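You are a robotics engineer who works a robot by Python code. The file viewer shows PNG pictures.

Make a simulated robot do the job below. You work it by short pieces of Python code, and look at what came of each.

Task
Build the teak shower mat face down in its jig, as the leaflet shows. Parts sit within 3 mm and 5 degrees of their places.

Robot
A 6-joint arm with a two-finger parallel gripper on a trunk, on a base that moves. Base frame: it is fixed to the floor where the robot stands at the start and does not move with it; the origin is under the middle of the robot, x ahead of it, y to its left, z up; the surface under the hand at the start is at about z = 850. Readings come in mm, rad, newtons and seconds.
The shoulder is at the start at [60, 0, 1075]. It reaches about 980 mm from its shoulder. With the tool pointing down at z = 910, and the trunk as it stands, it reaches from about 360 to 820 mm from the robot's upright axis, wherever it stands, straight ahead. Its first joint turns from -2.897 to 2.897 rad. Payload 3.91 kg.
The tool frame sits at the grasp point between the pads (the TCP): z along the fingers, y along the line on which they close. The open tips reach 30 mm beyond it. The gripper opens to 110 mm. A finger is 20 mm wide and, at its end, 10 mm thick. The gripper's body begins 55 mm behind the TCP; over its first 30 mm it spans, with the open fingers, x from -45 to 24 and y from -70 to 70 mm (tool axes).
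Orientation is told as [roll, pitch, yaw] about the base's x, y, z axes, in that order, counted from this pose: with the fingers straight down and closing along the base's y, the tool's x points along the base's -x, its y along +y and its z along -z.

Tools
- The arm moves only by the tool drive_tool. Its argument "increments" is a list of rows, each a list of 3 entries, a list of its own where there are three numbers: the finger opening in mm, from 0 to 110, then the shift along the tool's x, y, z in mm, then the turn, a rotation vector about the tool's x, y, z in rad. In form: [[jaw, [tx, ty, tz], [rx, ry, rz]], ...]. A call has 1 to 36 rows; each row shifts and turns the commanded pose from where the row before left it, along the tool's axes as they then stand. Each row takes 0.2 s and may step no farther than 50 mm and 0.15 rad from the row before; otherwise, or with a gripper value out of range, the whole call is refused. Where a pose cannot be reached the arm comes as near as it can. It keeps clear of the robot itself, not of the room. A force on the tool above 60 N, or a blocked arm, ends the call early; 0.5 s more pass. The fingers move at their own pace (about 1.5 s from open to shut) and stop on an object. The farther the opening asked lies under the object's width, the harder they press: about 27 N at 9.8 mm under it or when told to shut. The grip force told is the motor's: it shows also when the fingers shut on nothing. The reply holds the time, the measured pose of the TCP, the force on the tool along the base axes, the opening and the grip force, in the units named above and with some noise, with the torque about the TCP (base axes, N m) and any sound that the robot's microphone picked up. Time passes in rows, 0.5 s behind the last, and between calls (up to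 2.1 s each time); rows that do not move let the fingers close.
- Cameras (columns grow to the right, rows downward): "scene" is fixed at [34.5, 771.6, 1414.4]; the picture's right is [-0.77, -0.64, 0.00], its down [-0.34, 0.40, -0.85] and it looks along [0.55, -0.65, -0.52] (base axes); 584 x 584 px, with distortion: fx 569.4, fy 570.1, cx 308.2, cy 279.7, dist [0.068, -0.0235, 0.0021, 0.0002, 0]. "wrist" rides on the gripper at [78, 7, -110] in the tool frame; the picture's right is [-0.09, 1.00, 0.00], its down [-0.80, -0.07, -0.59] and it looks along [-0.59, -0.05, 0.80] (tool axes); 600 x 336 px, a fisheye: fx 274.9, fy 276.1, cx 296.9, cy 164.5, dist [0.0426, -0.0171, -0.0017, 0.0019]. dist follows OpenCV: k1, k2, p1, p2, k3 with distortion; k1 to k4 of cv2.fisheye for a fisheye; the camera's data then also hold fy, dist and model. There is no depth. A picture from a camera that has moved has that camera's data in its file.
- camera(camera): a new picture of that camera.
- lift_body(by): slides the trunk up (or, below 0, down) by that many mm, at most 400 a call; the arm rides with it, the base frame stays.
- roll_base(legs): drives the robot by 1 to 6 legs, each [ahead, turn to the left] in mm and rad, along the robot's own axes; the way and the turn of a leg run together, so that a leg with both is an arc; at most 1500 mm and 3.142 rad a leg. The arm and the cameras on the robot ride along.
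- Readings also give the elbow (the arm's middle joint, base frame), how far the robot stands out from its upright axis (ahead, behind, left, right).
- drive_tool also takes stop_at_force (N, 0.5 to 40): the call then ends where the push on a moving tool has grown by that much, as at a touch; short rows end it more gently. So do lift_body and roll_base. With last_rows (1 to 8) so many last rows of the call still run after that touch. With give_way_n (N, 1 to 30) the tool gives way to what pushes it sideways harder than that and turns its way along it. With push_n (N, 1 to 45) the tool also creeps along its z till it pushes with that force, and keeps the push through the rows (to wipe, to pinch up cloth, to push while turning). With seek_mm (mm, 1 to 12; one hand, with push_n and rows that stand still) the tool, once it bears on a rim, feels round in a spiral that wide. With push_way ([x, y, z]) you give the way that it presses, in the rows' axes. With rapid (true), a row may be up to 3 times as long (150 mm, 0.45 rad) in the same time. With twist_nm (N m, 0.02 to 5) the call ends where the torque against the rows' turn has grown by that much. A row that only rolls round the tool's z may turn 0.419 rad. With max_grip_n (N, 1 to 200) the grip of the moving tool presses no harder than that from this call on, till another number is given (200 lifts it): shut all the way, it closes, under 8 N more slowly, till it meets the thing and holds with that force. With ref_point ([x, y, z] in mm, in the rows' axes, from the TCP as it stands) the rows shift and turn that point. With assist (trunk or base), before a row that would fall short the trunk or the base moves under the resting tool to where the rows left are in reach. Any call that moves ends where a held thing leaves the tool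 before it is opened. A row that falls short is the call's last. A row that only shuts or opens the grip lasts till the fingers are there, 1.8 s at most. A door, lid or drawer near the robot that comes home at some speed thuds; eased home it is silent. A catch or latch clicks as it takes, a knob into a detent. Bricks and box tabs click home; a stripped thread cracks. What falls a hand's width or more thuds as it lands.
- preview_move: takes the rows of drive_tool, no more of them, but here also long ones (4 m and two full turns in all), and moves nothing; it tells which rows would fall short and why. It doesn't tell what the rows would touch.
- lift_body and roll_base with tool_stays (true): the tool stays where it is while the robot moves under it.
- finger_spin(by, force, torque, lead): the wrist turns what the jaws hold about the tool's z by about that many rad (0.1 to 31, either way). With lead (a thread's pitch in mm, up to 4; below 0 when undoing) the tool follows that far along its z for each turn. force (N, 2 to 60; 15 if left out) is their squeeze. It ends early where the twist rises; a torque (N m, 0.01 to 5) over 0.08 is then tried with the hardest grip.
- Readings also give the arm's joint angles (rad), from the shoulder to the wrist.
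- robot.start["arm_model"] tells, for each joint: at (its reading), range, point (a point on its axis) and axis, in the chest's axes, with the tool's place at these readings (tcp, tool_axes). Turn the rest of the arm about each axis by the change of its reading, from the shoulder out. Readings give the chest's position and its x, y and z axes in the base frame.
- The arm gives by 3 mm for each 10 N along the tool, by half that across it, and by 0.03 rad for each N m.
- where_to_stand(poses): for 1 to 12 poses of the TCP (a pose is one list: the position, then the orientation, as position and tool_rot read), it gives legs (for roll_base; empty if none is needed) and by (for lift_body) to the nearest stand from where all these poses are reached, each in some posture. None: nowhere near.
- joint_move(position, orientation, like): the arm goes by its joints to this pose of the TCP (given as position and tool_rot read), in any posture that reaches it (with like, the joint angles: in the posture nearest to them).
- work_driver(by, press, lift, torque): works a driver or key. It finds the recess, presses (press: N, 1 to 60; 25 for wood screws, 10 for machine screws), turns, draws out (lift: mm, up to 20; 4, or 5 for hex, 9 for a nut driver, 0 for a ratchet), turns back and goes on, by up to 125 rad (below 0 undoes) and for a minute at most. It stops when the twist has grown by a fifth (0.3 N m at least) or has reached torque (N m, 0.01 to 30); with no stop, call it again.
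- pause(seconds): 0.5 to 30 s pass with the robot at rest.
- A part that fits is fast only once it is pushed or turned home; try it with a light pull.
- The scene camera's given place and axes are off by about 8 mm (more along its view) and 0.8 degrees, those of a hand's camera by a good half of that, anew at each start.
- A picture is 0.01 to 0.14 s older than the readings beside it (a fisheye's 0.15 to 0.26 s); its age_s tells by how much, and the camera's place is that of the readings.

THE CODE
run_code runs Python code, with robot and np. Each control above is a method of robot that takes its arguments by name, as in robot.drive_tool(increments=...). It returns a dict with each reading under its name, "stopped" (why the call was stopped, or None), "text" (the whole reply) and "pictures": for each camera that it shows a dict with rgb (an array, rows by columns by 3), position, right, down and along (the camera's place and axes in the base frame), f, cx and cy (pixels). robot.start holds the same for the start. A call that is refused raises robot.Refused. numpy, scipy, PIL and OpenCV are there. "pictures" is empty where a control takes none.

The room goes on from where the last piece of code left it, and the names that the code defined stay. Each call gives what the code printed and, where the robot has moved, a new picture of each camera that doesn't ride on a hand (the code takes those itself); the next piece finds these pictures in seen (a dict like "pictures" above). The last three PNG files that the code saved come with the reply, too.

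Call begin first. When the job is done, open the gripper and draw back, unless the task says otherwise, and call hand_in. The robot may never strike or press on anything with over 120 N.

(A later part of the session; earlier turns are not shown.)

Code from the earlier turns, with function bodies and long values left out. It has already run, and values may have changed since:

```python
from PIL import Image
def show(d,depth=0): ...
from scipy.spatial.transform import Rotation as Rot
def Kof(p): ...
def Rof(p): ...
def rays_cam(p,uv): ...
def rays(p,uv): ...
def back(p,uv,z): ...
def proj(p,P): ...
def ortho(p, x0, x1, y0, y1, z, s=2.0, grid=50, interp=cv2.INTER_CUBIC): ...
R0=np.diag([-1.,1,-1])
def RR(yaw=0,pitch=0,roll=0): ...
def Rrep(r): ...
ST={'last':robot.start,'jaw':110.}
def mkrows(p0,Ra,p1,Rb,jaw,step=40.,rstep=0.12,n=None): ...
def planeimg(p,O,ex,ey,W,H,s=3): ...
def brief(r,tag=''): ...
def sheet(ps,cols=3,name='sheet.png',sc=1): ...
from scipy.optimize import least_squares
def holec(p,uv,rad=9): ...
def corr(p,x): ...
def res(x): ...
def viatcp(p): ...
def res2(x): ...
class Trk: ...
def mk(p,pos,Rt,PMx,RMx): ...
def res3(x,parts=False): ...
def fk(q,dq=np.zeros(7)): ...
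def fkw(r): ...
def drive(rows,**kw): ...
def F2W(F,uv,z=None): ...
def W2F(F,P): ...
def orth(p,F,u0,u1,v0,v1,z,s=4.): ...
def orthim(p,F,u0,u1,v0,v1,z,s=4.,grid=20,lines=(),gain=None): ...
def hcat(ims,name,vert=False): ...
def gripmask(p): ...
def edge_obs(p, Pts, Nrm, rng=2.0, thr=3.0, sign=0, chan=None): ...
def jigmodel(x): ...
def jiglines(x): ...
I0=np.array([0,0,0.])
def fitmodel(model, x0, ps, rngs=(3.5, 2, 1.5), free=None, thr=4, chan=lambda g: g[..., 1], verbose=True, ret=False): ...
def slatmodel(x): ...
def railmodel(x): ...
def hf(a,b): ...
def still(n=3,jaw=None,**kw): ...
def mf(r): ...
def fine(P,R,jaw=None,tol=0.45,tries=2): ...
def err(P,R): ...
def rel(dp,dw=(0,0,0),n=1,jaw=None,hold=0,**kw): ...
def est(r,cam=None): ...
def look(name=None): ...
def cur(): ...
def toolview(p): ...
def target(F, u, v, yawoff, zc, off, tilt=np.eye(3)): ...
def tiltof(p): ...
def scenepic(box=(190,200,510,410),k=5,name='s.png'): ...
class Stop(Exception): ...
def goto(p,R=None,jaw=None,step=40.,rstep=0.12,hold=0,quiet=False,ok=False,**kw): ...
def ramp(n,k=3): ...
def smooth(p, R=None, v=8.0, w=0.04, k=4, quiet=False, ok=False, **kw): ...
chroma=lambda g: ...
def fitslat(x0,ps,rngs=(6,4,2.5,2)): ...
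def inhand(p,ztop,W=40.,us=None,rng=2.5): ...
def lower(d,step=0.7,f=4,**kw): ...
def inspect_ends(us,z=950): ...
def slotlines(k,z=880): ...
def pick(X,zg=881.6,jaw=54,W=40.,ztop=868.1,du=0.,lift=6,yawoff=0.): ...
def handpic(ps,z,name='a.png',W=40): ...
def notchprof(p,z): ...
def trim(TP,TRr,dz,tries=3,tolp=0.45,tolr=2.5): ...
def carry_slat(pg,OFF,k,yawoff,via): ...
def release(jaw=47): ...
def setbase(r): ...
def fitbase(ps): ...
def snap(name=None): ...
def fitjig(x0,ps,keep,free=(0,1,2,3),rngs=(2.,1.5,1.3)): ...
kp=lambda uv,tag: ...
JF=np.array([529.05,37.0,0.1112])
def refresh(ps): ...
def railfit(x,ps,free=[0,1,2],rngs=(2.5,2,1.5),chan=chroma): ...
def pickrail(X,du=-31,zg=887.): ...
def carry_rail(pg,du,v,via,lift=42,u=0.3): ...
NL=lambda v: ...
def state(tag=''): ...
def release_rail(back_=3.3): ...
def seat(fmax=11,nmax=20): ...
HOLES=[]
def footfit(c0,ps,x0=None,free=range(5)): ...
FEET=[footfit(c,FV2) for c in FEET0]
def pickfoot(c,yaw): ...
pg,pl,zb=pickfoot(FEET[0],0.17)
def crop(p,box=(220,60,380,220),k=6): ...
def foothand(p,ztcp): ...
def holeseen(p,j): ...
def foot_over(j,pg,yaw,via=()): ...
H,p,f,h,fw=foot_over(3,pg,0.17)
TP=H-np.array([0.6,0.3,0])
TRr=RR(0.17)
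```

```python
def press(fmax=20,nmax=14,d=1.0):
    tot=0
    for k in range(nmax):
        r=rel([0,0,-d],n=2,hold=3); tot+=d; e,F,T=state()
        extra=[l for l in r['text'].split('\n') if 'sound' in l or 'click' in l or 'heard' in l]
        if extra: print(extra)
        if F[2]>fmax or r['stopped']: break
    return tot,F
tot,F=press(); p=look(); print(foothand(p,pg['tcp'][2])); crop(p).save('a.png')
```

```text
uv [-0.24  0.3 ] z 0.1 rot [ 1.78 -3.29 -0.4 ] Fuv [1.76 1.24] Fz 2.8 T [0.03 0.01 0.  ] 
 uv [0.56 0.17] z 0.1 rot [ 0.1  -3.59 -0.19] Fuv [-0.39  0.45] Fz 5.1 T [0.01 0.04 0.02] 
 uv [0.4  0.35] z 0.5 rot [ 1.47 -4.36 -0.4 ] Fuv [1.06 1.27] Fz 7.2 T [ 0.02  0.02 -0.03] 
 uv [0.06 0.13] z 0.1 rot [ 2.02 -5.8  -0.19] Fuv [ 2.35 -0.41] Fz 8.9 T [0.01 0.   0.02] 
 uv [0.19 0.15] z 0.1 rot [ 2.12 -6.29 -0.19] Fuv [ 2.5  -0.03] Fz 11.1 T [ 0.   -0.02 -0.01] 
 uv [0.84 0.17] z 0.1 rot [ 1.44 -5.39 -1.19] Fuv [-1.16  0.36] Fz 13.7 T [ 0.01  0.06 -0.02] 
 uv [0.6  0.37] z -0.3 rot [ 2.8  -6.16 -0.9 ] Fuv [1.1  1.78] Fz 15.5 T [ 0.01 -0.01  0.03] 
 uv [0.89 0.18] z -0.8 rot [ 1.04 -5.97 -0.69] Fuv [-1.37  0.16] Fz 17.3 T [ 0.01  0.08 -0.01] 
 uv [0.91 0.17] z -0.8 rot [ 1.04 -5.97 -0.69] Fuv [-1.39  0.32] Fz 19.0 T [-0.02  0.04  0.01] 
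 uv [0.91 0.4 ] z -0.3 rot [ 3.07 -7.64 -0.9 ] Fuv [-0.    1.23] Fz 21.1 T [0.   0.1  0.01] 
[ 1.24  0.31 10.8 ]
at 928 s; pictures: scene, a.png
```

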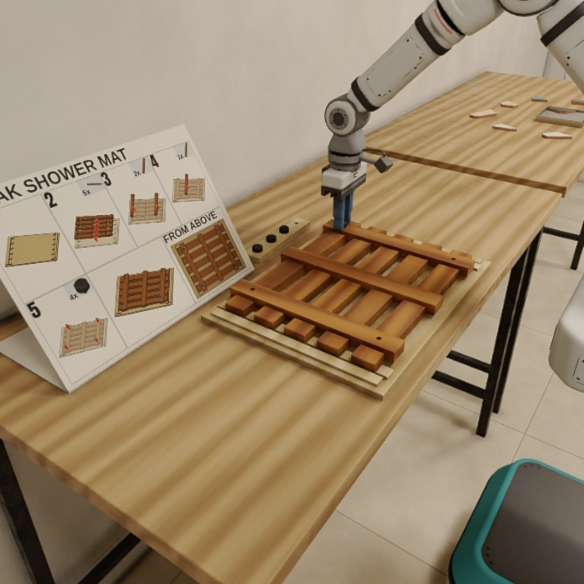

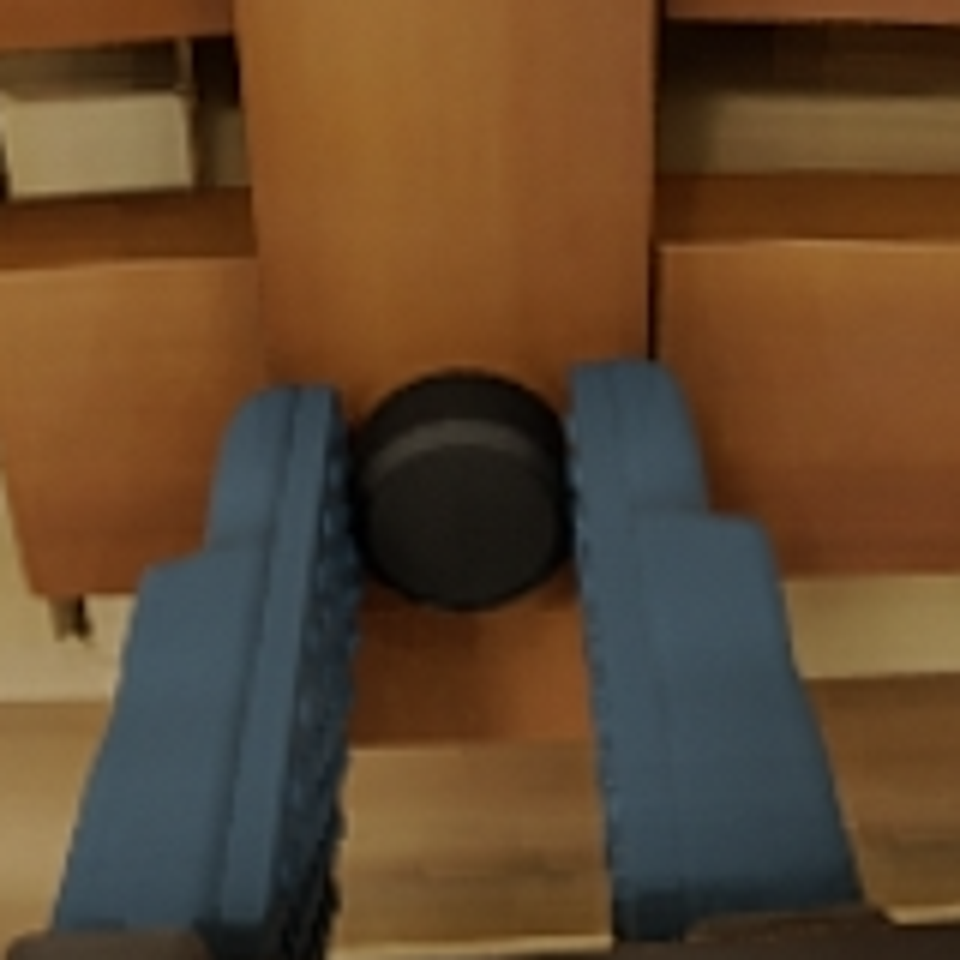

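```python
p_seat=p
rel([0,0,tot-1],n=9,hold=3); state('unloaded'); pa=look()
for k in range(3):
    r=rel([0,0,1.0],n=2,hold=8); state('pull')
pb=look()
def railshift(pa,pb):
    a=orth(toolview(pa),I0,-75,40,-45,45,-35,s=4); b=orth(toolview(pb),I0,-75,40,-45,45,-35,s=4); return a,b
a,b=railshift(pa,pb); hcat([orthim(toolview(q),I0,-60,55,-45,45,-31.5,s=7,grid=10) for q in(pa,pb)],'a.png')
rel([0,0,-3.0],n=5,hold=3); state('back')
```

```text
unloaded uv [-0.38  0.29] z 0.5 rot [ 2.05 -4.77 -0.4 ] Fuv [1.69 1.99] Fz 2.5 T [ 0.02 -0.09  0.  ] 
pull uv [-0.41  0.3 ] z 0.5 rot [ 2.05 -4.77 -0.4 ] Fuv [1.89 1.94] Fz 0.9 T [ 0.04 -0.06  0.02] 
pull uv [-0.43  0.3 ] z 0.6 rot [ 2.05 -4.77  0.6 ] Fuv [2.4  1.72] Fz -0.9 T [ 0.09 -0.08  0.  ] 
pull uv [-0.27  0.17] z 1.8 rot [ 0.28 -4.57 -0.19] Fuv [-0.26  0.14] Fz -1.3 T [-0.01 -0.13  0.01] 
back uv [-0.04  0.53] z 0.7 rot [ 0.02 -3.1  -0.19] Fuv [-0.3   0.41] Fz 3.0 T [0.05 0.03 0.01]
at 939 s; pictures: scene, a.png
```

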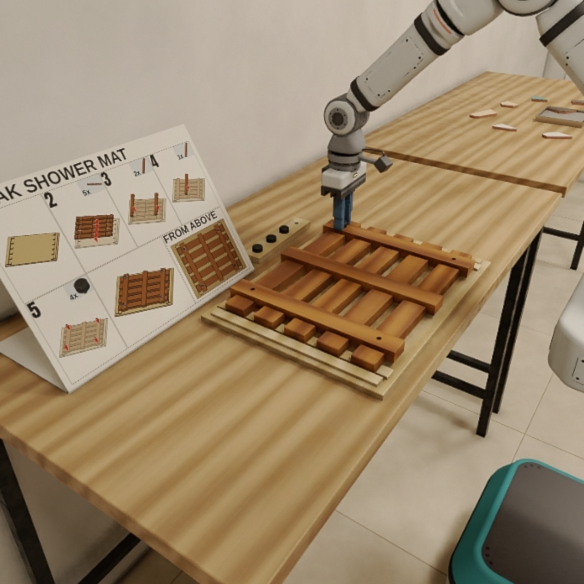

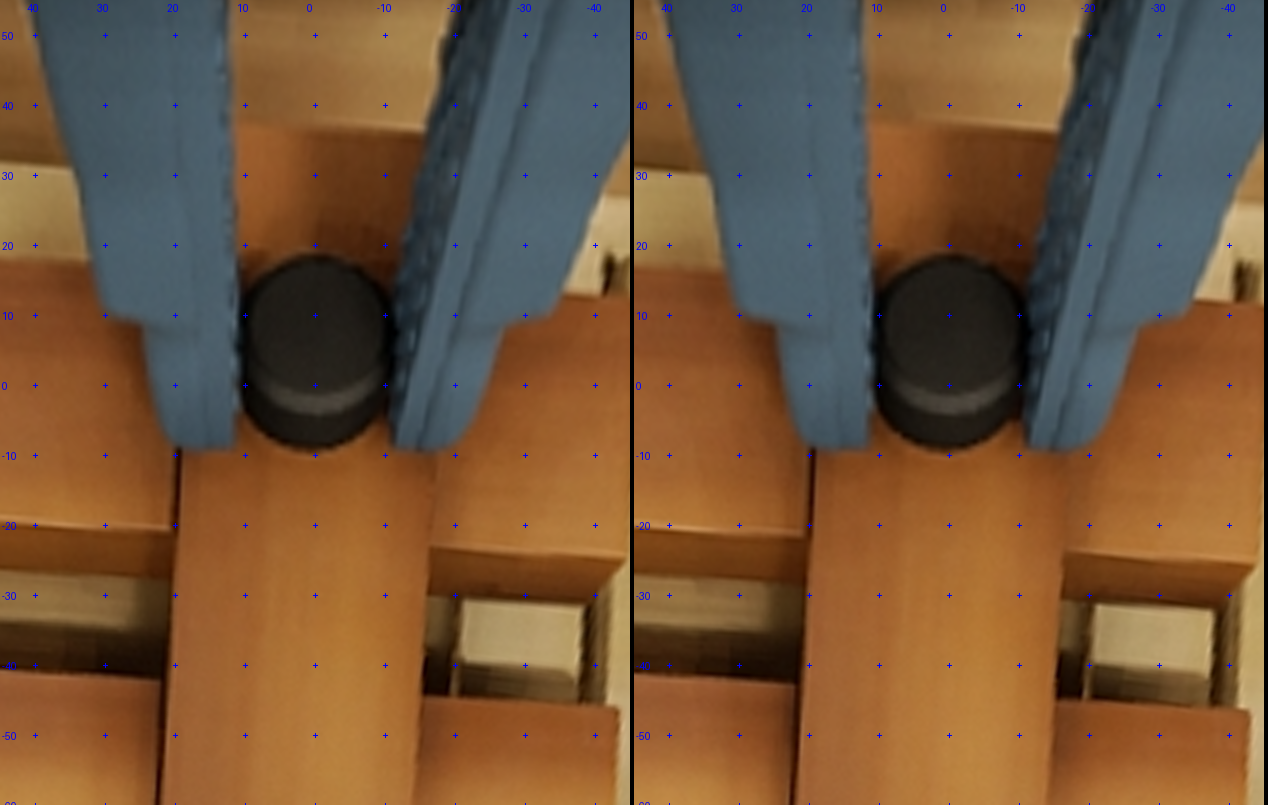

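```python
def finish_foot(tot):
    rel([0,0,max(tot-0.5,0.5)],n=max(2,int(tot)),hold=2); state('unloaded')
    still(3,jaw=32); r=rel([0,0,16],n=6,stop_at_force=5)
    if r['stopped']: brief(r); raise Stop()
    goto(cur()[0]+[0,0,30],quiet=True)
tot,F=press(12,d=1.5); finish_foot(tot)
def insert_foot(j,pg,yaw,via=()):
    global TP,TRr
    H,p,f,h,fw=foot_over(j,pg,yaw,via)
    d=Rot.from_euler('z',yaw).apply([f[0]-0.45,f[1]-0.2,0])
    TP=H-d+np.r_[(h-HOLES[j])[:2]*0.3,0]; TRr=RR(yaw)
    smooth(TP+[0,0,13],TRr,v=3,quiet=True,stop_at_force=4); trim(TP,TRr,13,tries=2,tolp=0.4,tolr=4)
    lower(cur()[0][2]-TP[2]+0.5,step=0.5); return state()
pg,pl,zb=pickfoot(FEET[1],0.17)
e,F,T=insert_foot(2,pg,0.17,via=[(600,-60)])
sq=scenepic()
```

```text
uv [-0.04  0.53] z 0.7 rot [ 0.02 -3.1  -0.19] Fuv [-0.82  0.08] Fz 5.1 T [0.   0.   0.01] 
 uv [-0.28  0.51] z -0.2 rot [-0.17 -2.11 -0.19] Fuv [-0.82  0.16] Fz 6.8 T [0.01 0.02 0.03] 
 uv [0.69 0.58] z 0.3 rot [ 0.37 -5.07 -0.19] Fuv [-1.4   0.23] Fz 11.3 T [-0.01  0.06 -0.01] 
 uv [0.69 0.58] z 0.3 rot [ 0.37 -5.07 -0.19] Fuv [-1.45  0.23] Fz 13.2 T [ 0.02  0.09 -0.05] 
unloaded uv [-0.53  0.71] z 0.7 rot [ 2.05 -4.77 -0.4 ] Fuv [1.32 1.49] Fz 2.7 T [0.1 0.  0. ] 
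trim 1 [ 0.45  0.25  0.12  1.59 -3.86 -1.09]
down [-0.61 -0.2   0.62  0.85 -3.87 -1.78] None
grip t 957.7 p [778.6, -39.6, 893.8] rot [0.0, -0.001, 0.174] F [0.0, 0.1, 0.1] T [0.03, 0.01, 0.03] w 20.6 g 27.3 stop None
    > mean force: [-0.2, -0.39, 0.82]
Traceback (most recent call last):
  File "code67", line 15, in <module>
    pg,pl,zb=pickfoot(FEET[1],0.17)
             ~~~~~~~~^^^^^^^^^^^^^^
  File "code62", line 15, in pickfoot
    r=still(4,jaw=0); pg=look(); brief(pg['read'],'grip'); zb=862.3-pg['tcp'][2]; print(err(G,RG),'hand',foothand(pg,zb))
                                                                                                         ~~~~~~~~^^^^^^^
  File "code63", line 9, in foothand
    s=least_squares(lambda c:np.hypot(*(B[:,:2]-c[:2]).T)-c[2],[*x,10.8],loss='soft_l1',f_scale=.2); x=s.x[:2]
  File "code63", line 9, in <lambda>
    s=least_squares(lambda c:np.hypot(*(B[:,:2]-c[:2]).T)-c[2],[*x,10.8],loss='soft_l1',f_scale=.2); x=s.x[:2]
                                        ~^^^^^^
IndexError: too many indices for array: array is 1-dimensional, but 2 were indexed
at 958 s; pictures: scene
```

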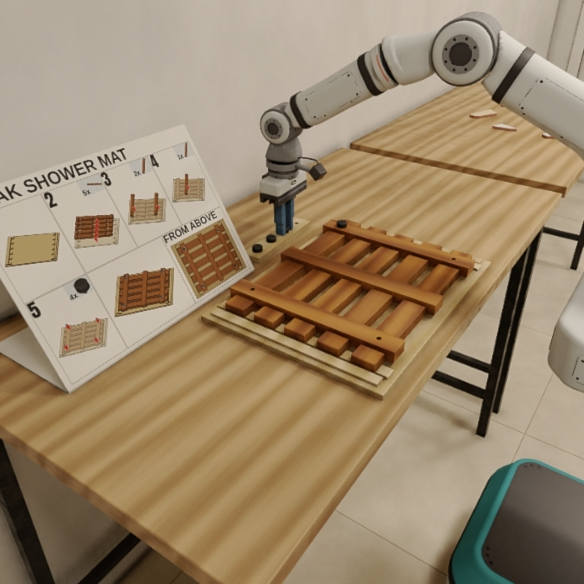

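```python
def liftfoot():
    pg=look(); print('hand',foothand(pg,pg['tcp'][2]),'w',pg['width'],'z',pg['tcp'][2])
    for k in range(3):
        r=rel([0,0,5],n=5,hold=2,stop_at_force=10); print('  lift',r.get('mean force'),r['width'],r['stopped'])
        if r['stopped']: raise Stop()
    return pg
def pickfoot(c,yaw):
    G=np.array([c[0],c[1],893.6]); RG=RR(yaw)
    goto(G+[0,0,60],RG,jaw=36,quiet=True); goto(G+[0,0,16],RG,step=8,quiet=True); trim(G,RG,16,tries=2,tolp=0.5,tolr=4)
    r=rel([0,0,G[2]-cur()[0][2]],n=10,stop_at_force=4)
    if r['stopped']: brief(r); raise Stop()
    still(4,jaw=0); print('grip err',err(G,RG)); return liftfoot()
pg=liftfoot()
e,F,T=insert_foot(2,pg,0.17,via=[(600,-60)])
sq=scenepic()
```

```text
hand [ 0.95  0.33 10.79] w 20.6 z 893.7130482619439
  lift [0.19, -0.05, 0.09] 20.6 None
  lift [-0.05, 0.1, 0.34] 20.6 None
  lift [-0.23, 0.01, -0.07] 20.6 None
foot in hand [ 0.92  0.41 10.8 ] hole seen - surveyed [-0.29  0.52] foot - hole seen [1.38 0.21] w 20.6 err [ 0.1   0.02 -0.99  4.56 -4.09 -3.04]
trim 0 [ 0.18  0.15  0.24 -0.44  3.37 -3.06]
lower: stopped in row 28: the force on the tool changed b F [-0.27, -0.03, 0.59] T [-0.01, -0.06, 0.04] w 20.6
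 uv [ 0.43 -0.12] z 0.1 rot [-1.3   3.77 -3.2 ] Fuv [-0.27  0.  ] Fz 0.6 T [-0.01 -0.06  0.04]
at 983 s; pictures: scene, s.png
```

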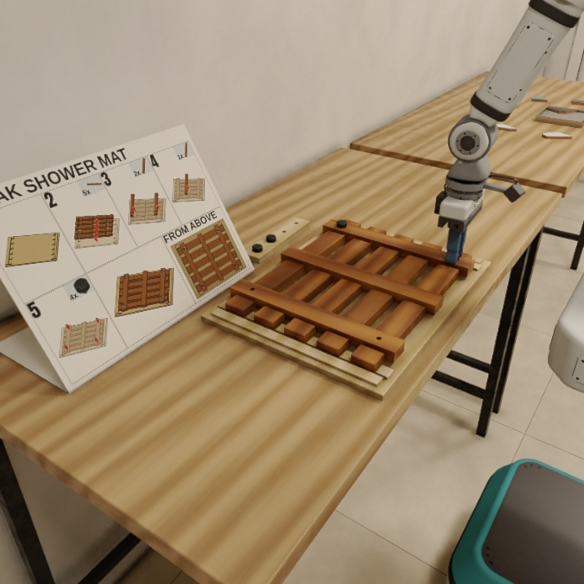

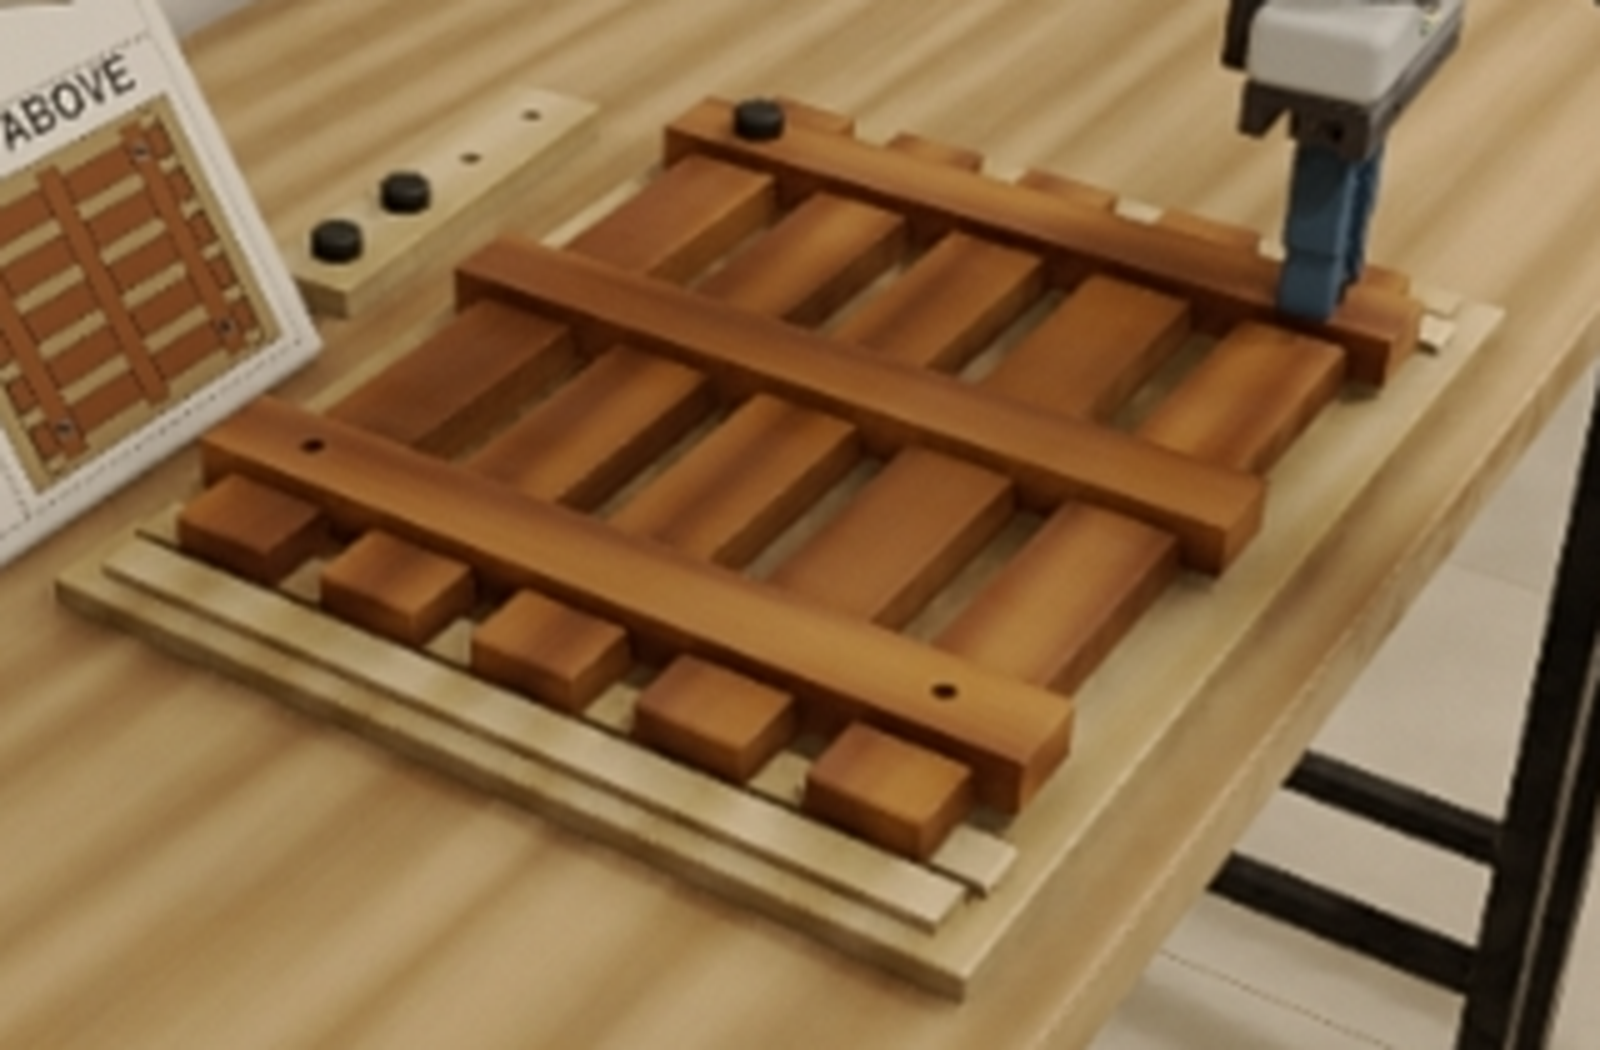

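```python
def home_foot():
    tot,F=press(21,d=1.5)
    rel([0,0,tot-0.5],n=9,hold=3); state('unloaded')
    up=0
    for k in range(4):
        r=rel([0,0,0.9],n=2,hold=8); up+=0.9; e,F,T=state('pull')
        if e[2]>1.2 and k>=1: break
    rel([0,0,-up],n=5,hold=3)
    tot,F=press(12,d=2.); finish_foot(tot)
home_foot()
goto([700,0,970],quiet=True)
pg=pickfoot(FEET[2],0.17)
e,F,T=insert_foot(1,pg,0.17,via=[(640,60)])
sq=scenepic()
```

```text
uv [ 0.56 -0.1 ] z 0.1 rot [-1.1  2.8 -3.2] Fuv [-0.41 -0.05] Fz 3.8 T [ 0.01 -0.02 -0.03] 
 uv [ 0.7  -0.08] z 0.4 rot [ 0.01 -0.05 -3.2 ] Fuv [0.57 1.5 ] Fz 6.0 T [ 0.02 -0.03  0.  ] 
 uv [ 0.44 -0.11] z -0.1 rot [-0.23  0.92 -3.2 ] Fuv [0.36 1.68] Fz 12.1 T [-0.01  0.04 -0.01] 
 uv [ 1.14 -0.01] z 0.1 rot [ 0.13 -0.54 -3.2 ] Fuv [0.46 1.79] Fz 14.8 T [0.   0.02 0.03] 
 uv [ 1.14 -0.01] z 0.0 rot [ 0.3  -1.52 -3.2 ] Fuv [-0.34  1.23] Fz 17.2 T [0.02 0.01 0.02] 
 uv [1.42 0.02] z -0.2 rot [-0.11  0.43 -3.2 ] Fuv [-1.8  -0.48] Fz 23.6 T [-0.03  0.06 -0.01] 
unloaded uv [ 0.12 -0.16] z 0.1 rot [-2.45  4.08 -3.69] Fuv [-0.22 -0.44] Fz 0.1 T [ 0.    0.04 -0.02] 
pull uv [ 0.25 -0.14] z 1.2 rot [-2.08  2.63 -3.69] Fuv [-0.02 -0.13] Fz -0.1 T [0.02 0.01 0.01] 
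pull uv [ 0.13 -0.15] z 0.9 rot [-2.21  3.11 -3.69] Fuv [-0.1   0.12] Fz 0.0 T [ 0.02 -0.04  0.02] 
pull uv [0.91 0.18] z 3.1 rot [-1.96  2.14 -3.69] Fuv [0.07 0.01] Fz -0.1 T [0.02 0.   0.03] 
 uv [0.32 0.04] z 0.8 rot [-1.55  0.19 -2.7 ] Fuv [-0.59 -0.06] Fz 7.2 T [ 0.   -0.02  0.03] 
 uv [0.08 0.01] z 0.3 rot [-0.4  1.9 -1.2] Fuv [-0.58 -0.29] Fz 12.4 T [ 0.    0.   -0.03] 
unloaded uv [-0.05 -0.51] z 0.8 rot [-0.6   2.88 -3.2 ] Fuv [0.06 0.36] Fz 0.7 T [ 0.02 -0.01  0.01] 
trim 0 [ 0.04 -0.41 -1.17 -0.38 -2.65  3.48]
grip err [ 1.01 -1.3   0.67 -1.66 -2.99  3.31]
hand [ 0.16  0.38 10.83] w 20.5 z 894.3089097469785
  lift [0.33, -0.42, -0.29] 20.5 None
  lift [0.0, -0.02, -0.3] 20.5 None
  lift [-0.29, 0.14, -0.7] 20.5 None
foot in hand [ 0.15  0.37 10.83] hole seen - surveyed [ 0.44 -0.04] foot - hole seen [0.18 1.  ] w 20.5 err [ 0.8   0.55 -0.64  0.81  7.88  2.5 ]
trim 2 [ 0.23  0.44 -0.17  5.27  1.93  1.27]
lower: no stop F [-0.8, 0.5, 2.51] T [-0.03, -0.07, -0.08] w 20.5
 uv [ 0.02 -0.5 ] z 0.6 rot [ 3.35  0.09 -0.42] Fuv [-0.74  0.59] Fz 2.5 T [-0.03 -0.07 -0.08]
at 1044 s; pictures: scene, s.png
```

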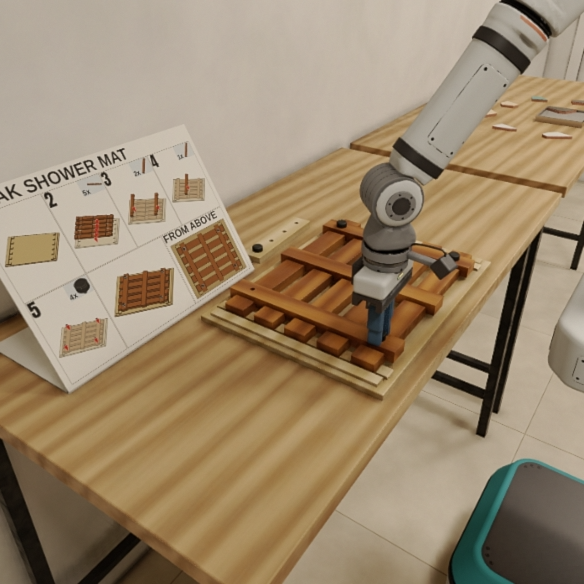

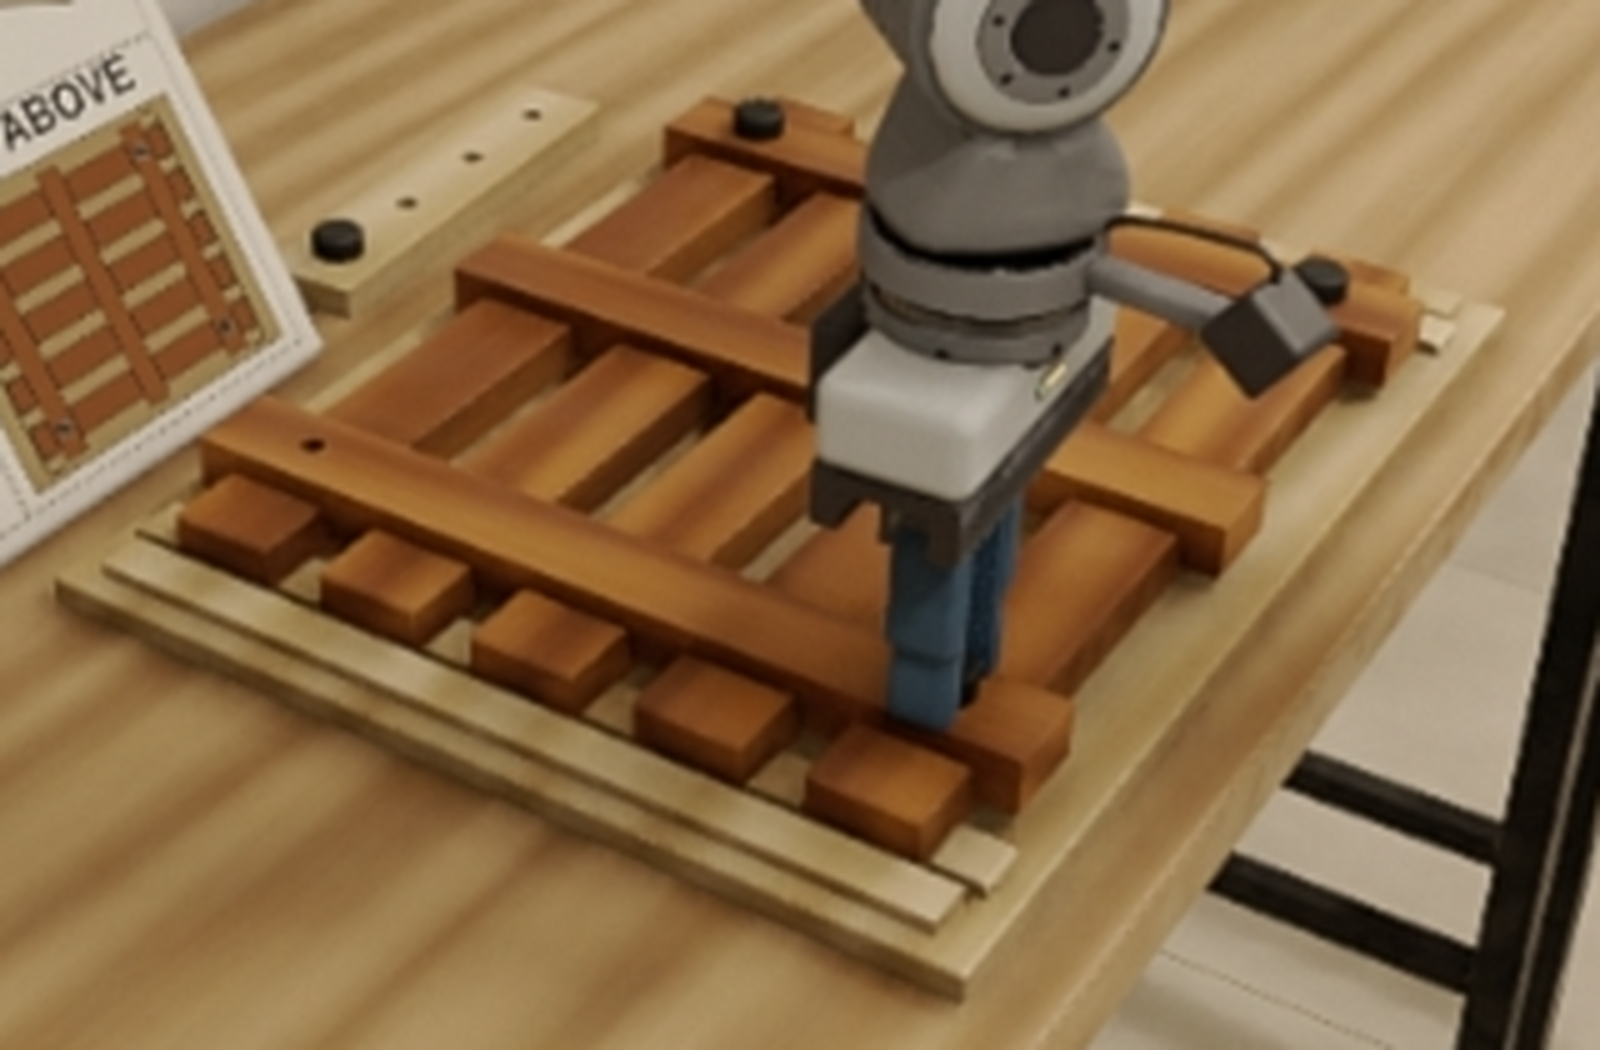

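```python
tot,F=press(37,d=1.5,nmax=16); p=look(); print(foothand(p,pg['tcp'][2])); print(ST['last']['text'])
rel([0,0,tot-0.3],n=12,hold=3); state('unloaded'); pa=look()
up=0
for k in range(5):
    r=rel([0,0,0.9],n=2,hold=10); up+=0.9; e,F,T=state('pull')
    if e[2]>2.2 and k>=1: break
pb=look()
hcat([orthim(toolview(q),I0,-60,55,-45,45,-31.5,s=7,grid=10) for q in(pa,pb)],'a.png')
rel([0,0,-up],n=5,hold=3); state('back')
```

```text
uv [ 0.02 -0.5 ] z 0.6 rot [ 3.44 -0.4  -0.42] Fuv [-0.84 -0.13] Fz 2.5 T [-0.07 -0.03 -0.07] 
 uv [-0.09  0.32] z 0.2 rot [ 3.43 -1.61  0.99] Fuv [-0.66  0.5 ] Fz 8.0 T [-0.2  -0.03 -0.08] 
 uv [-0.33 -0.18] z -0.5 rot [ 1.5  -0.86  1.81] Fuv [-0.67  0.15] Fz 10.0 T [-0.22 -0.06 -0.03] 
 uv [0.17 0.35] z -0.2 rot [ 1.31 -1.63  0.81] Fuv [-1.23  0.05] Fz 12.9 T [-0.26 -0.01 -0.04] 
 uv [0.51 0.71] z -0.5 rot [ 1.31 -1.63  0.81] Fuv [-1.44 -0.5 ] Fz 17.3 T [-0.26  0.04 -0.02] 
 uv [0.43 0.37] z -0.5 rot [ 0.16 -1.49  1.63] Fuv [-1.41 -0.78] Fz 19.8 T [-0.28  0.01 -0.01] 
 uv [0.81 0.4 ] z -0.6 rot [ 0.16 -1.49  1.63] Fuv [-1.73 -0.61] Fz 24.4 T [-0.34  0.1  -0.01] 
 uv [0.98 0.58] z -0.8 rot [ 0.16 -1.49  1.63] Fuv [-1.2  -0.81] Fz 26.6 T [-0.37  0.06  0.02] 
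 uv [0.98 0.6 ] z -0.8 rot [ 0.16 -1.49  1.63] Fuv [-1.64 -1.02] Fz 29.3 T [-0.35  0.08 -0.03] 
 uv [0.98 0.6 ] z -0.8 rot [ 0.16 -1.49  0.63] Fuv [-1.71 -0.88] Fz 33.9 T [-0.42  0.11 -0.06] 
 uv [1.32 0.96] z -1.1 rot [ 0.33 -2.47  0.63] Fuv [-1.94 -1.39] Fz 36.1 T [-0.43  0.09 -0.02] 
 uv [1.32 0.96] z -1.1 rot [ 0.33 -2.47  0.63] Fuv [-1.87 -0.97] Fz 37.9 T [-0.43  0.13 -0.05] 
[ 0.02  0.25 10.78]
t: 1058.1
position: [391.2, 171.9, 919.8]
tool_rot: [0.001, -0.005, 0.171]
ft_force: [-2.0, -1.0, 38.4]
mean force: [-1.81, -1.66, 38.11]
wrist_torque: [-0.44, 0.13, -0.03]
width: 20.5
grip_force: 27.8
joint angles: [-0.815, 0.52, 0.0, 2.009, -0.002, 0.613, 0.754]
elbow: [244.6, -20.8, 1405.1]
trunk travel left (down, up): [-501.0, 109.0]
robot x, y, heading: [44.9, -210.3, 0.11]
stands out: [444.0, 260.0, 404.0, 263.0]
chest position: [45.1, -213.3, 1076.9]
chest axes: [[0.9942, 0.1077, 0.0019], [-0.1077, 0.9942, 0.0015], [-0.0017, -0.0017, 1.0]]
unloaded uv [-0.04 -0.07] z 1.3 rot [2.07 0.28 0.99] Fuv [-0.06  0.1 ] Fz -0.4 T [ 0.02 -0.01  0.03] 
pull uv [0.36 0.34] z 2.0 rot [ 2.47 -0.02  0.99] Fuv [0.12 0.15] Fz -0.0 T [ 0.01 -0.03  0.01] 
pull uv [0.4 0.2] z 2.8 rot [ 2.47 -0.02  0.99] Fuv [-0.18 -0.3 ] Fz 0.0 T [-0.02  0.05  0.01] 
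back uv [0.58 0.62] z 1.6 rot [ 2.87 -0.32  0.99] Fuv [ 0.07 -0.01] Fz -0.4 T [0.02 0.01 0.01]
at 1069 s; pictures: scene, a.png
```

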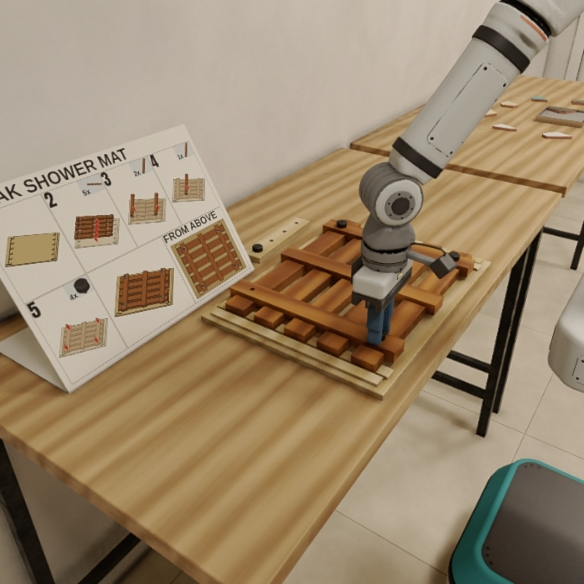

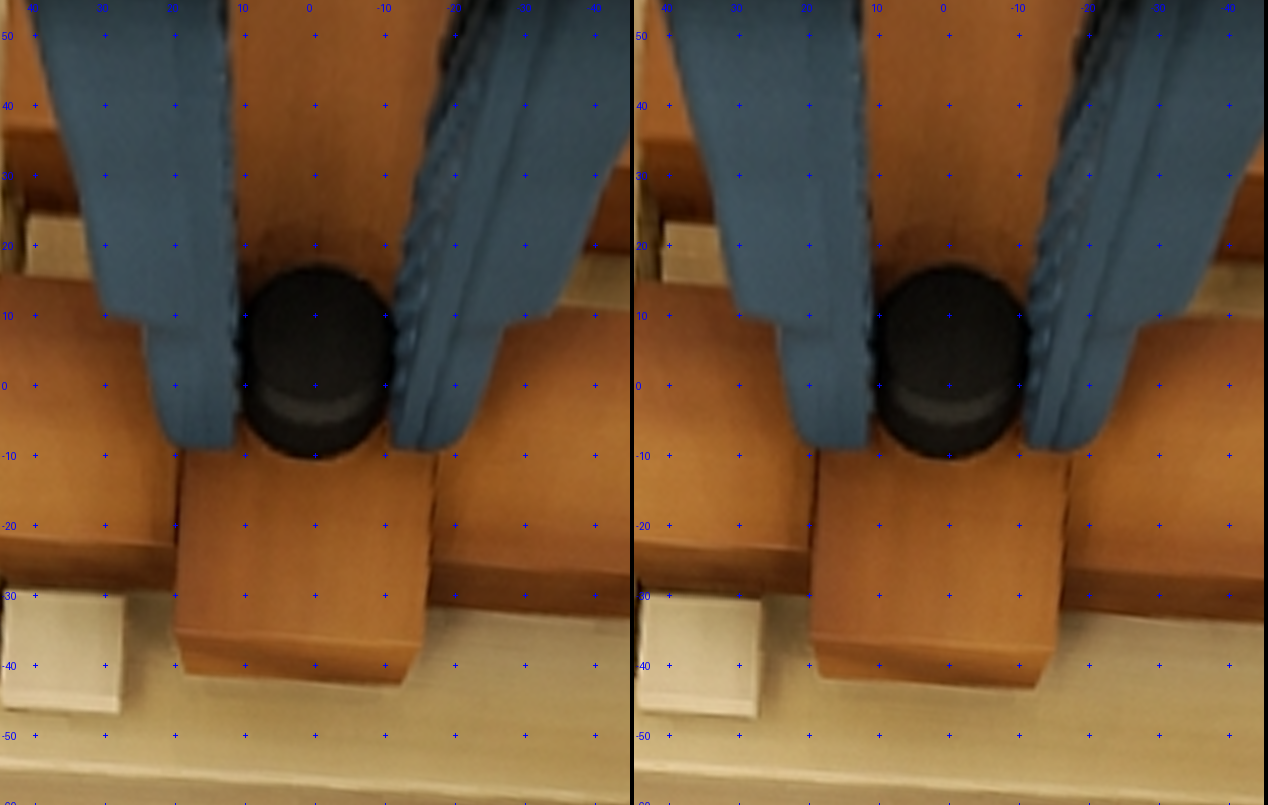

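```python
lower(3,step=0.5)
tot,F=press(10,d=1.5); finish_foot(tot)
goto([700,0,975],RR(1.0),quiet=True); goto([760,20,960],RR(1.74),jaw=60,quiet=True); p=look()
F4=footfit(FEET[3][:2],[p],x0=[*FEET[3][:2],10.8,871.8,862.9],free=[0,1]); print(F4[:2]-FEET[3][:2])
goto([*FEET[3][:2],955],RR(1.74),jaw=36,step=10,stop_at_force=5); look('w.png')
```

```text
lower: stopped in row 6: the force on the tool changed by F [0.42, 0.3, 1.03] T [-0.03, -0.01, -0.01] w 20.5
 uv [-0.07 -0.32] z 0.1 rot [ 0.34 -0.04  0.81] Fuv [0.06 0.01] Fz 3.3 T [-0.04  0.05  0.04] 
 uv [0.27 0.05] z -0.2 rot [ 0.34 -0.04  0.81] Fuv [-0.22 -0.52] Fz 8.1 T [-0.1   0.08  0.  ] 
 uv [0.27 0.05] z -0.2 rot [ 0.34 -0.04  0.81] Fuv [-0.71 -0.7 ] Fz 10.5 T [-0.11  0.02  0.02] 
unloaded uv [0.01 0.03] z 0.1 rot [ 2.47 -0.02  0.99] Fuv [-0.32  0.27] Fz 0.5 T [-0.03  0.02 -0.03] 
1 0.1 [763.35  59.59  10.8  871.8  862.9 ]
[0.47 0.39]
 t 1085.9 p [762.3, 60.3, 956.5] rot [-0.002, -0.001, 1.744] F [0.4, -0.1, -1.2] T [-0.02, -0.02, 0.01] w 35.5 g 0.1 stop None
at 1086 s; pictures: scene, w.png
```

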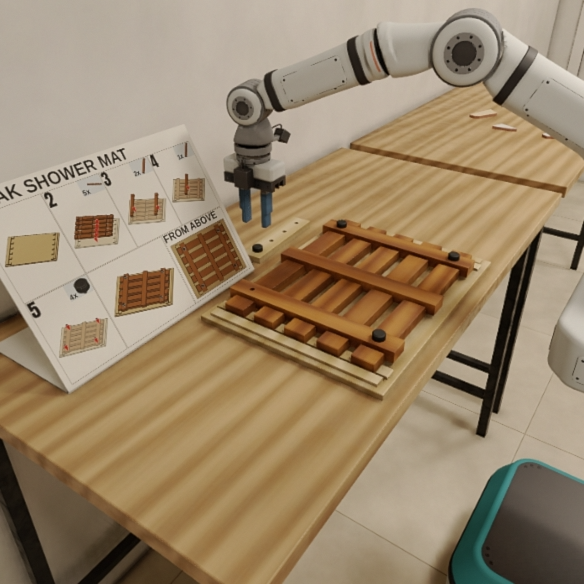

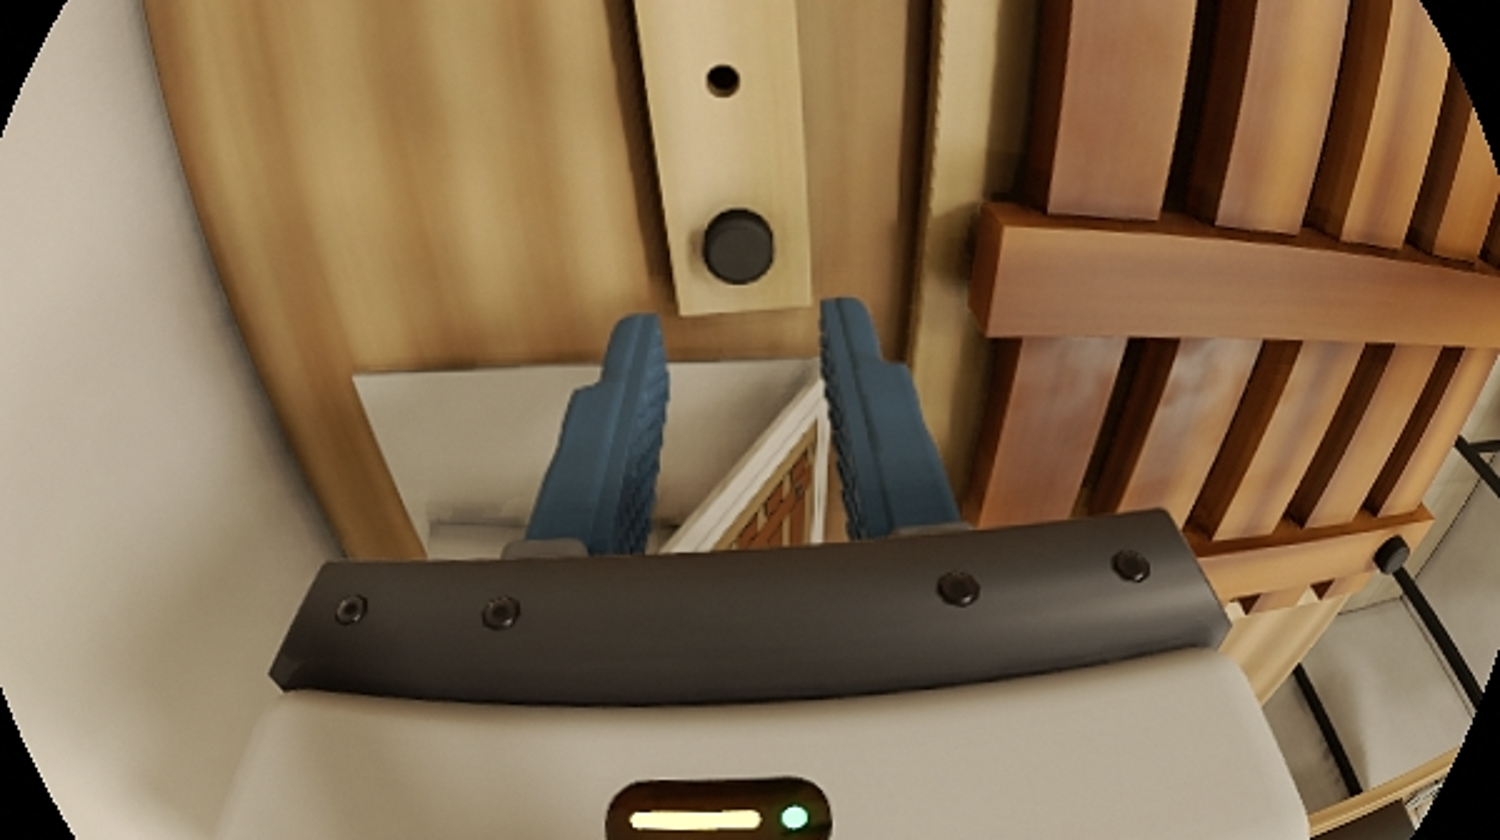

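```python
c=FEET[3][:2]+[0.25,0]; G=np.array([c[0],c[1],893.6]); RG=RR(1.74)
goto(G+[0,0,16],RG,step=5,quiet=True,stop_at_force=4); trim(G,RG,16,tries=2,tolp=0.5,tolr=4)
r=rel([0,0,G[2]-cur()[0][2]],n=10,stop_at_force=4)
if r['stopped']: brief(r); raise Stop()
still(4,jaw=0); print('grip err',err(G,RG)); pg=liftfoot()
p0,_=cur(); smooth([p0[0],p0[1],951],v=8,quiet=True); smooth([680,55,951],v=12,quiet=True)
e,F,T=insert_foot(0,pg,0.17,via=[(630,70)])
sq=scenepic()
```

```text
trim 2 [-0.42 -0.56 -0.45  1.09 -2.16  2.21]
grip err [ 0.3   0.03  1.31 -3.85  3.52  2.01]
hand [ 0.21  0.28 10.84] w 20.7 z 894.5748367353232
  lift [0.18, 0.24, 0.06] 20.7 None
  lift [0.17, -0.19, -0.23] 20.7 None
  lift [-0.05, 0.11, 0.08] 20.7 None
foot in hand [ 0.17  0.3  10.84] hole seen - surveyed [ 0.18 -0.17] foot - hole seen [0.78 0.35] w 20.7 err [ 0.86 -0.13 -0.42 -0.46  0.3   0.61]
trim 1 [-0.25 -0.05  0.77 -0.08 -0.09  0.37]
lower: no stop F [-0.38, 0.1, 2.7] T [-0.08, 0.07, 0.02] w 20.7
 uv [0.23 0.02] z -0.1 rot [-2.16  1.52  0.81] Fuv [-0.37  0.14] Fz 2.7 T [-0.08  0.07  0.02]
at 1127 s; pictures: scene, s.png
```

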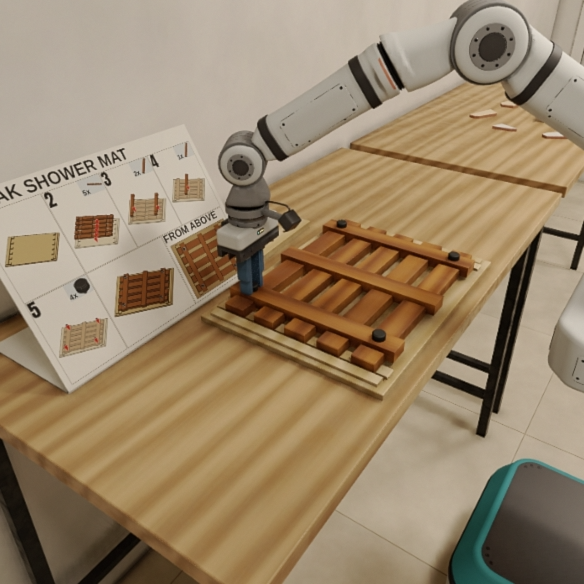

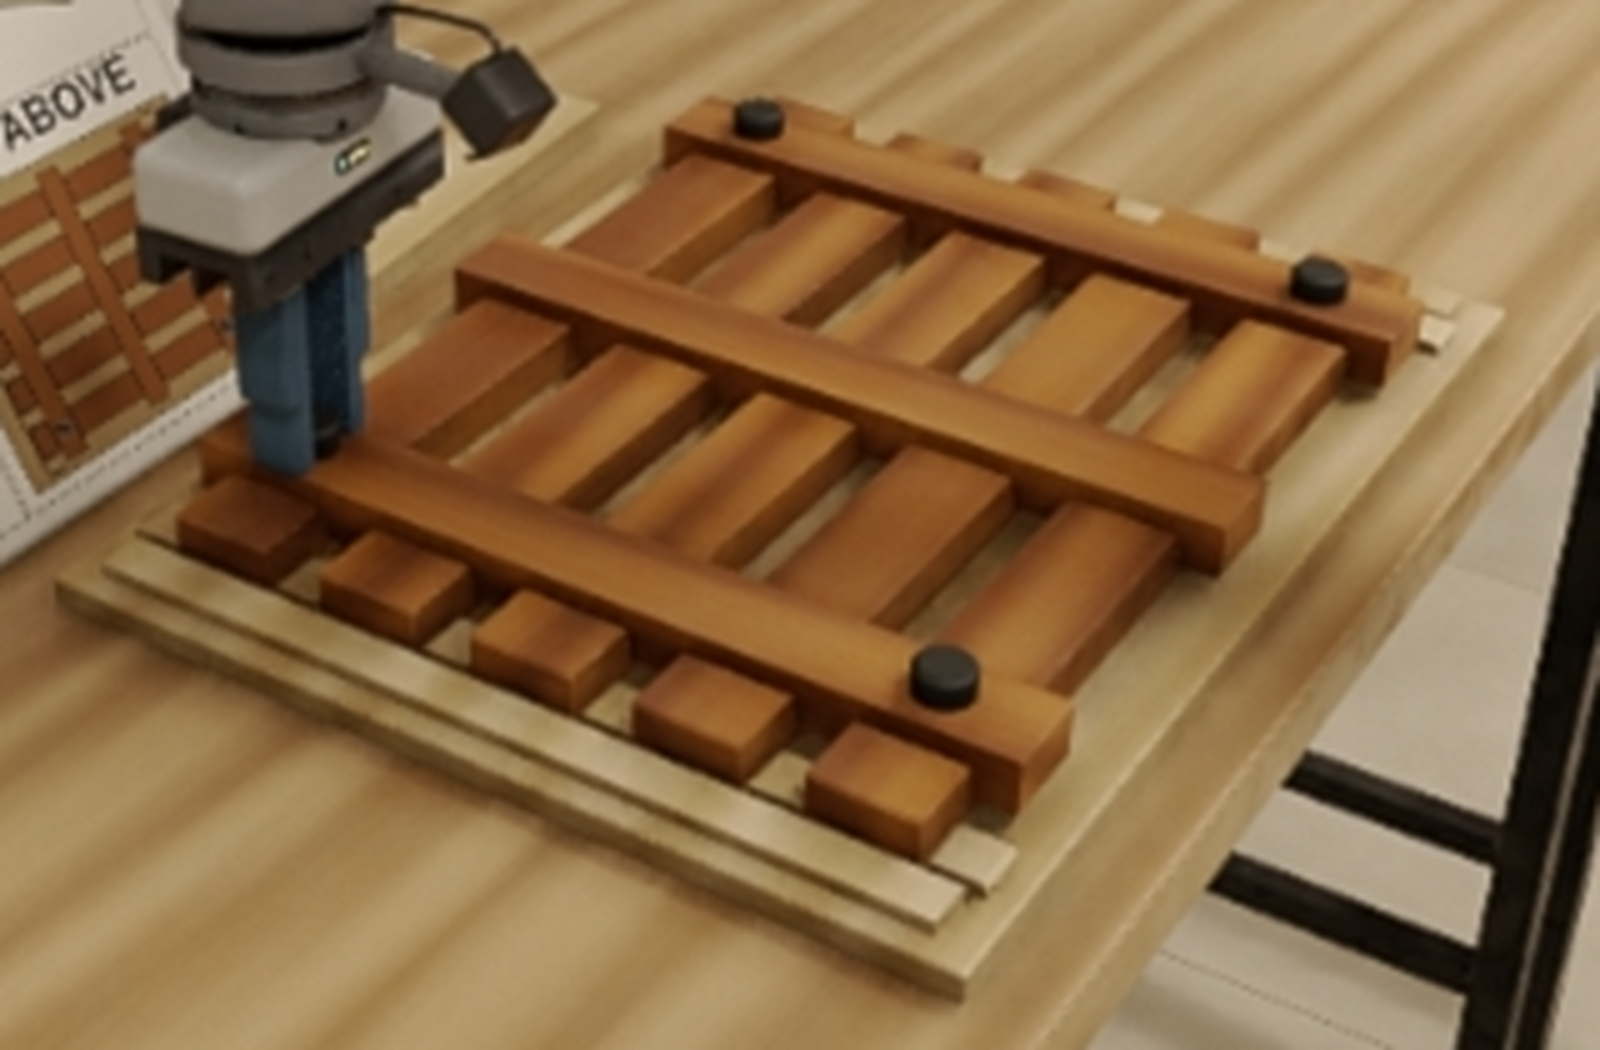

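```python
tot,F=press(21,d=1.5); finish_foot(tot)
def touch(u,v,zexp,name):
    P=F2W(JF,[u,v],zexp+30)
    goto([P[0],P[1],965],RR(0.11),jaw=3,quiet=True,hold=2); goto(P+[0,0,5],RR(0.11),step=8,quiet=True,stop_at_force=5)
    r=rel([0,0,-9],n=15,stop_at_force=5); r=rel([0,0,-1.5],n=2,hold=3); p=look()
    print(name,'top z %.1f (expected %.0f)'%(p['tcp'][2]-30,zexp),'F',mf(ST['last']))
    rel([0,0,15],n=5); goto([P[0],P[1],965],quiet=True)
for nm,(u,v),z in[('foot far left',(124.8,149.4),898),('foot near left',(-123.2,149.4),898),('mid rail near',(-124,-0.5),888),('foot near right',(-123.5,-150.9),898),('foot far right',(124.4,-150.9),898),('mid rail far',(124,-0.5),888)]:
    touch(u,v,z,nm)
```

```text
uv [0.23 0.02] z -0.1 rot [-1.66  1.61  0.81] Fuv [-0.24 -0.2 ] Fz 4.8 T [-0.13  0.09 -0.01] 
 uv [0.3  0.06] z -1.1 rot [-1.5   0.62  0.81] Fuv [-0.93 -0.49] Fz 8.6 T [-0.1   0.04 -0.03] 
 uv [0.3  0.06] z -1.1 rot [-1.5   0.62  0.81] Fuv [-1.23 -0.91] Fz 10.1 T [-0.09  0.11 -0.01] 
 uv [0.78 0.35] z -0.6 rot [-0.72 -1.16  0.81] Fuv [-0.99 -0.48] Fz 12.1 T [-0.12  0.09  0.  ] 
 uv [0.89 0.43] z -0.6 rot [-0.42 -1.56  0.81] Fuv [-1.34 -0.76] Fz 15.8 T [-0.12  0.09  0.  ] 
 uv [0.89 0.43] z -0.7 rot [-0.42 -1.56  0.81] Fuv [-1.34 -1.04] Fz 17.4 T [-0.12  0.09 -0.03] 
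 uv [0.95 0.47] z -1.7 rot [ 1.31 -2.78  0.31] Fuv [-1.39 -1.31] Fz 20.8 T [-0.11  0.08  0.  ] 
 uv [0.95 0.47] z -1.7 rot [ 1.4  -3.28  0.31] Fuv [-2.04 -1.36] Fz 22.1 T [-0.08  0.1   0.04] 
unloaded uv [ 0.13 -0.01] z -0.1 rot [ 0.16 -1.97  0.31] Fuv [-0.33 -0.1 ] Fz 0.8 T [ 0.01 -0.06  0.01] 
foot far left top z 900.9 (expected 898) F [0.98 0.71 2.91]
foot near left top z 901.2 (expected 898) F [0.1  0.03 3.2 ]
mid rail near top z 889.8 (expected 888) F [-0.38 -0.19  3.71]
foot near right top z 900.7 (expected 898) F [-0.23 -0.56  3.3 ]
foot far right top z 901.6 (expected 898) F [-0.97  0.    2.78]
mid rail far top z 889.8 (expected 888) F [1.05 0.87 2.54]
at 1195 s; pictures: scene
```

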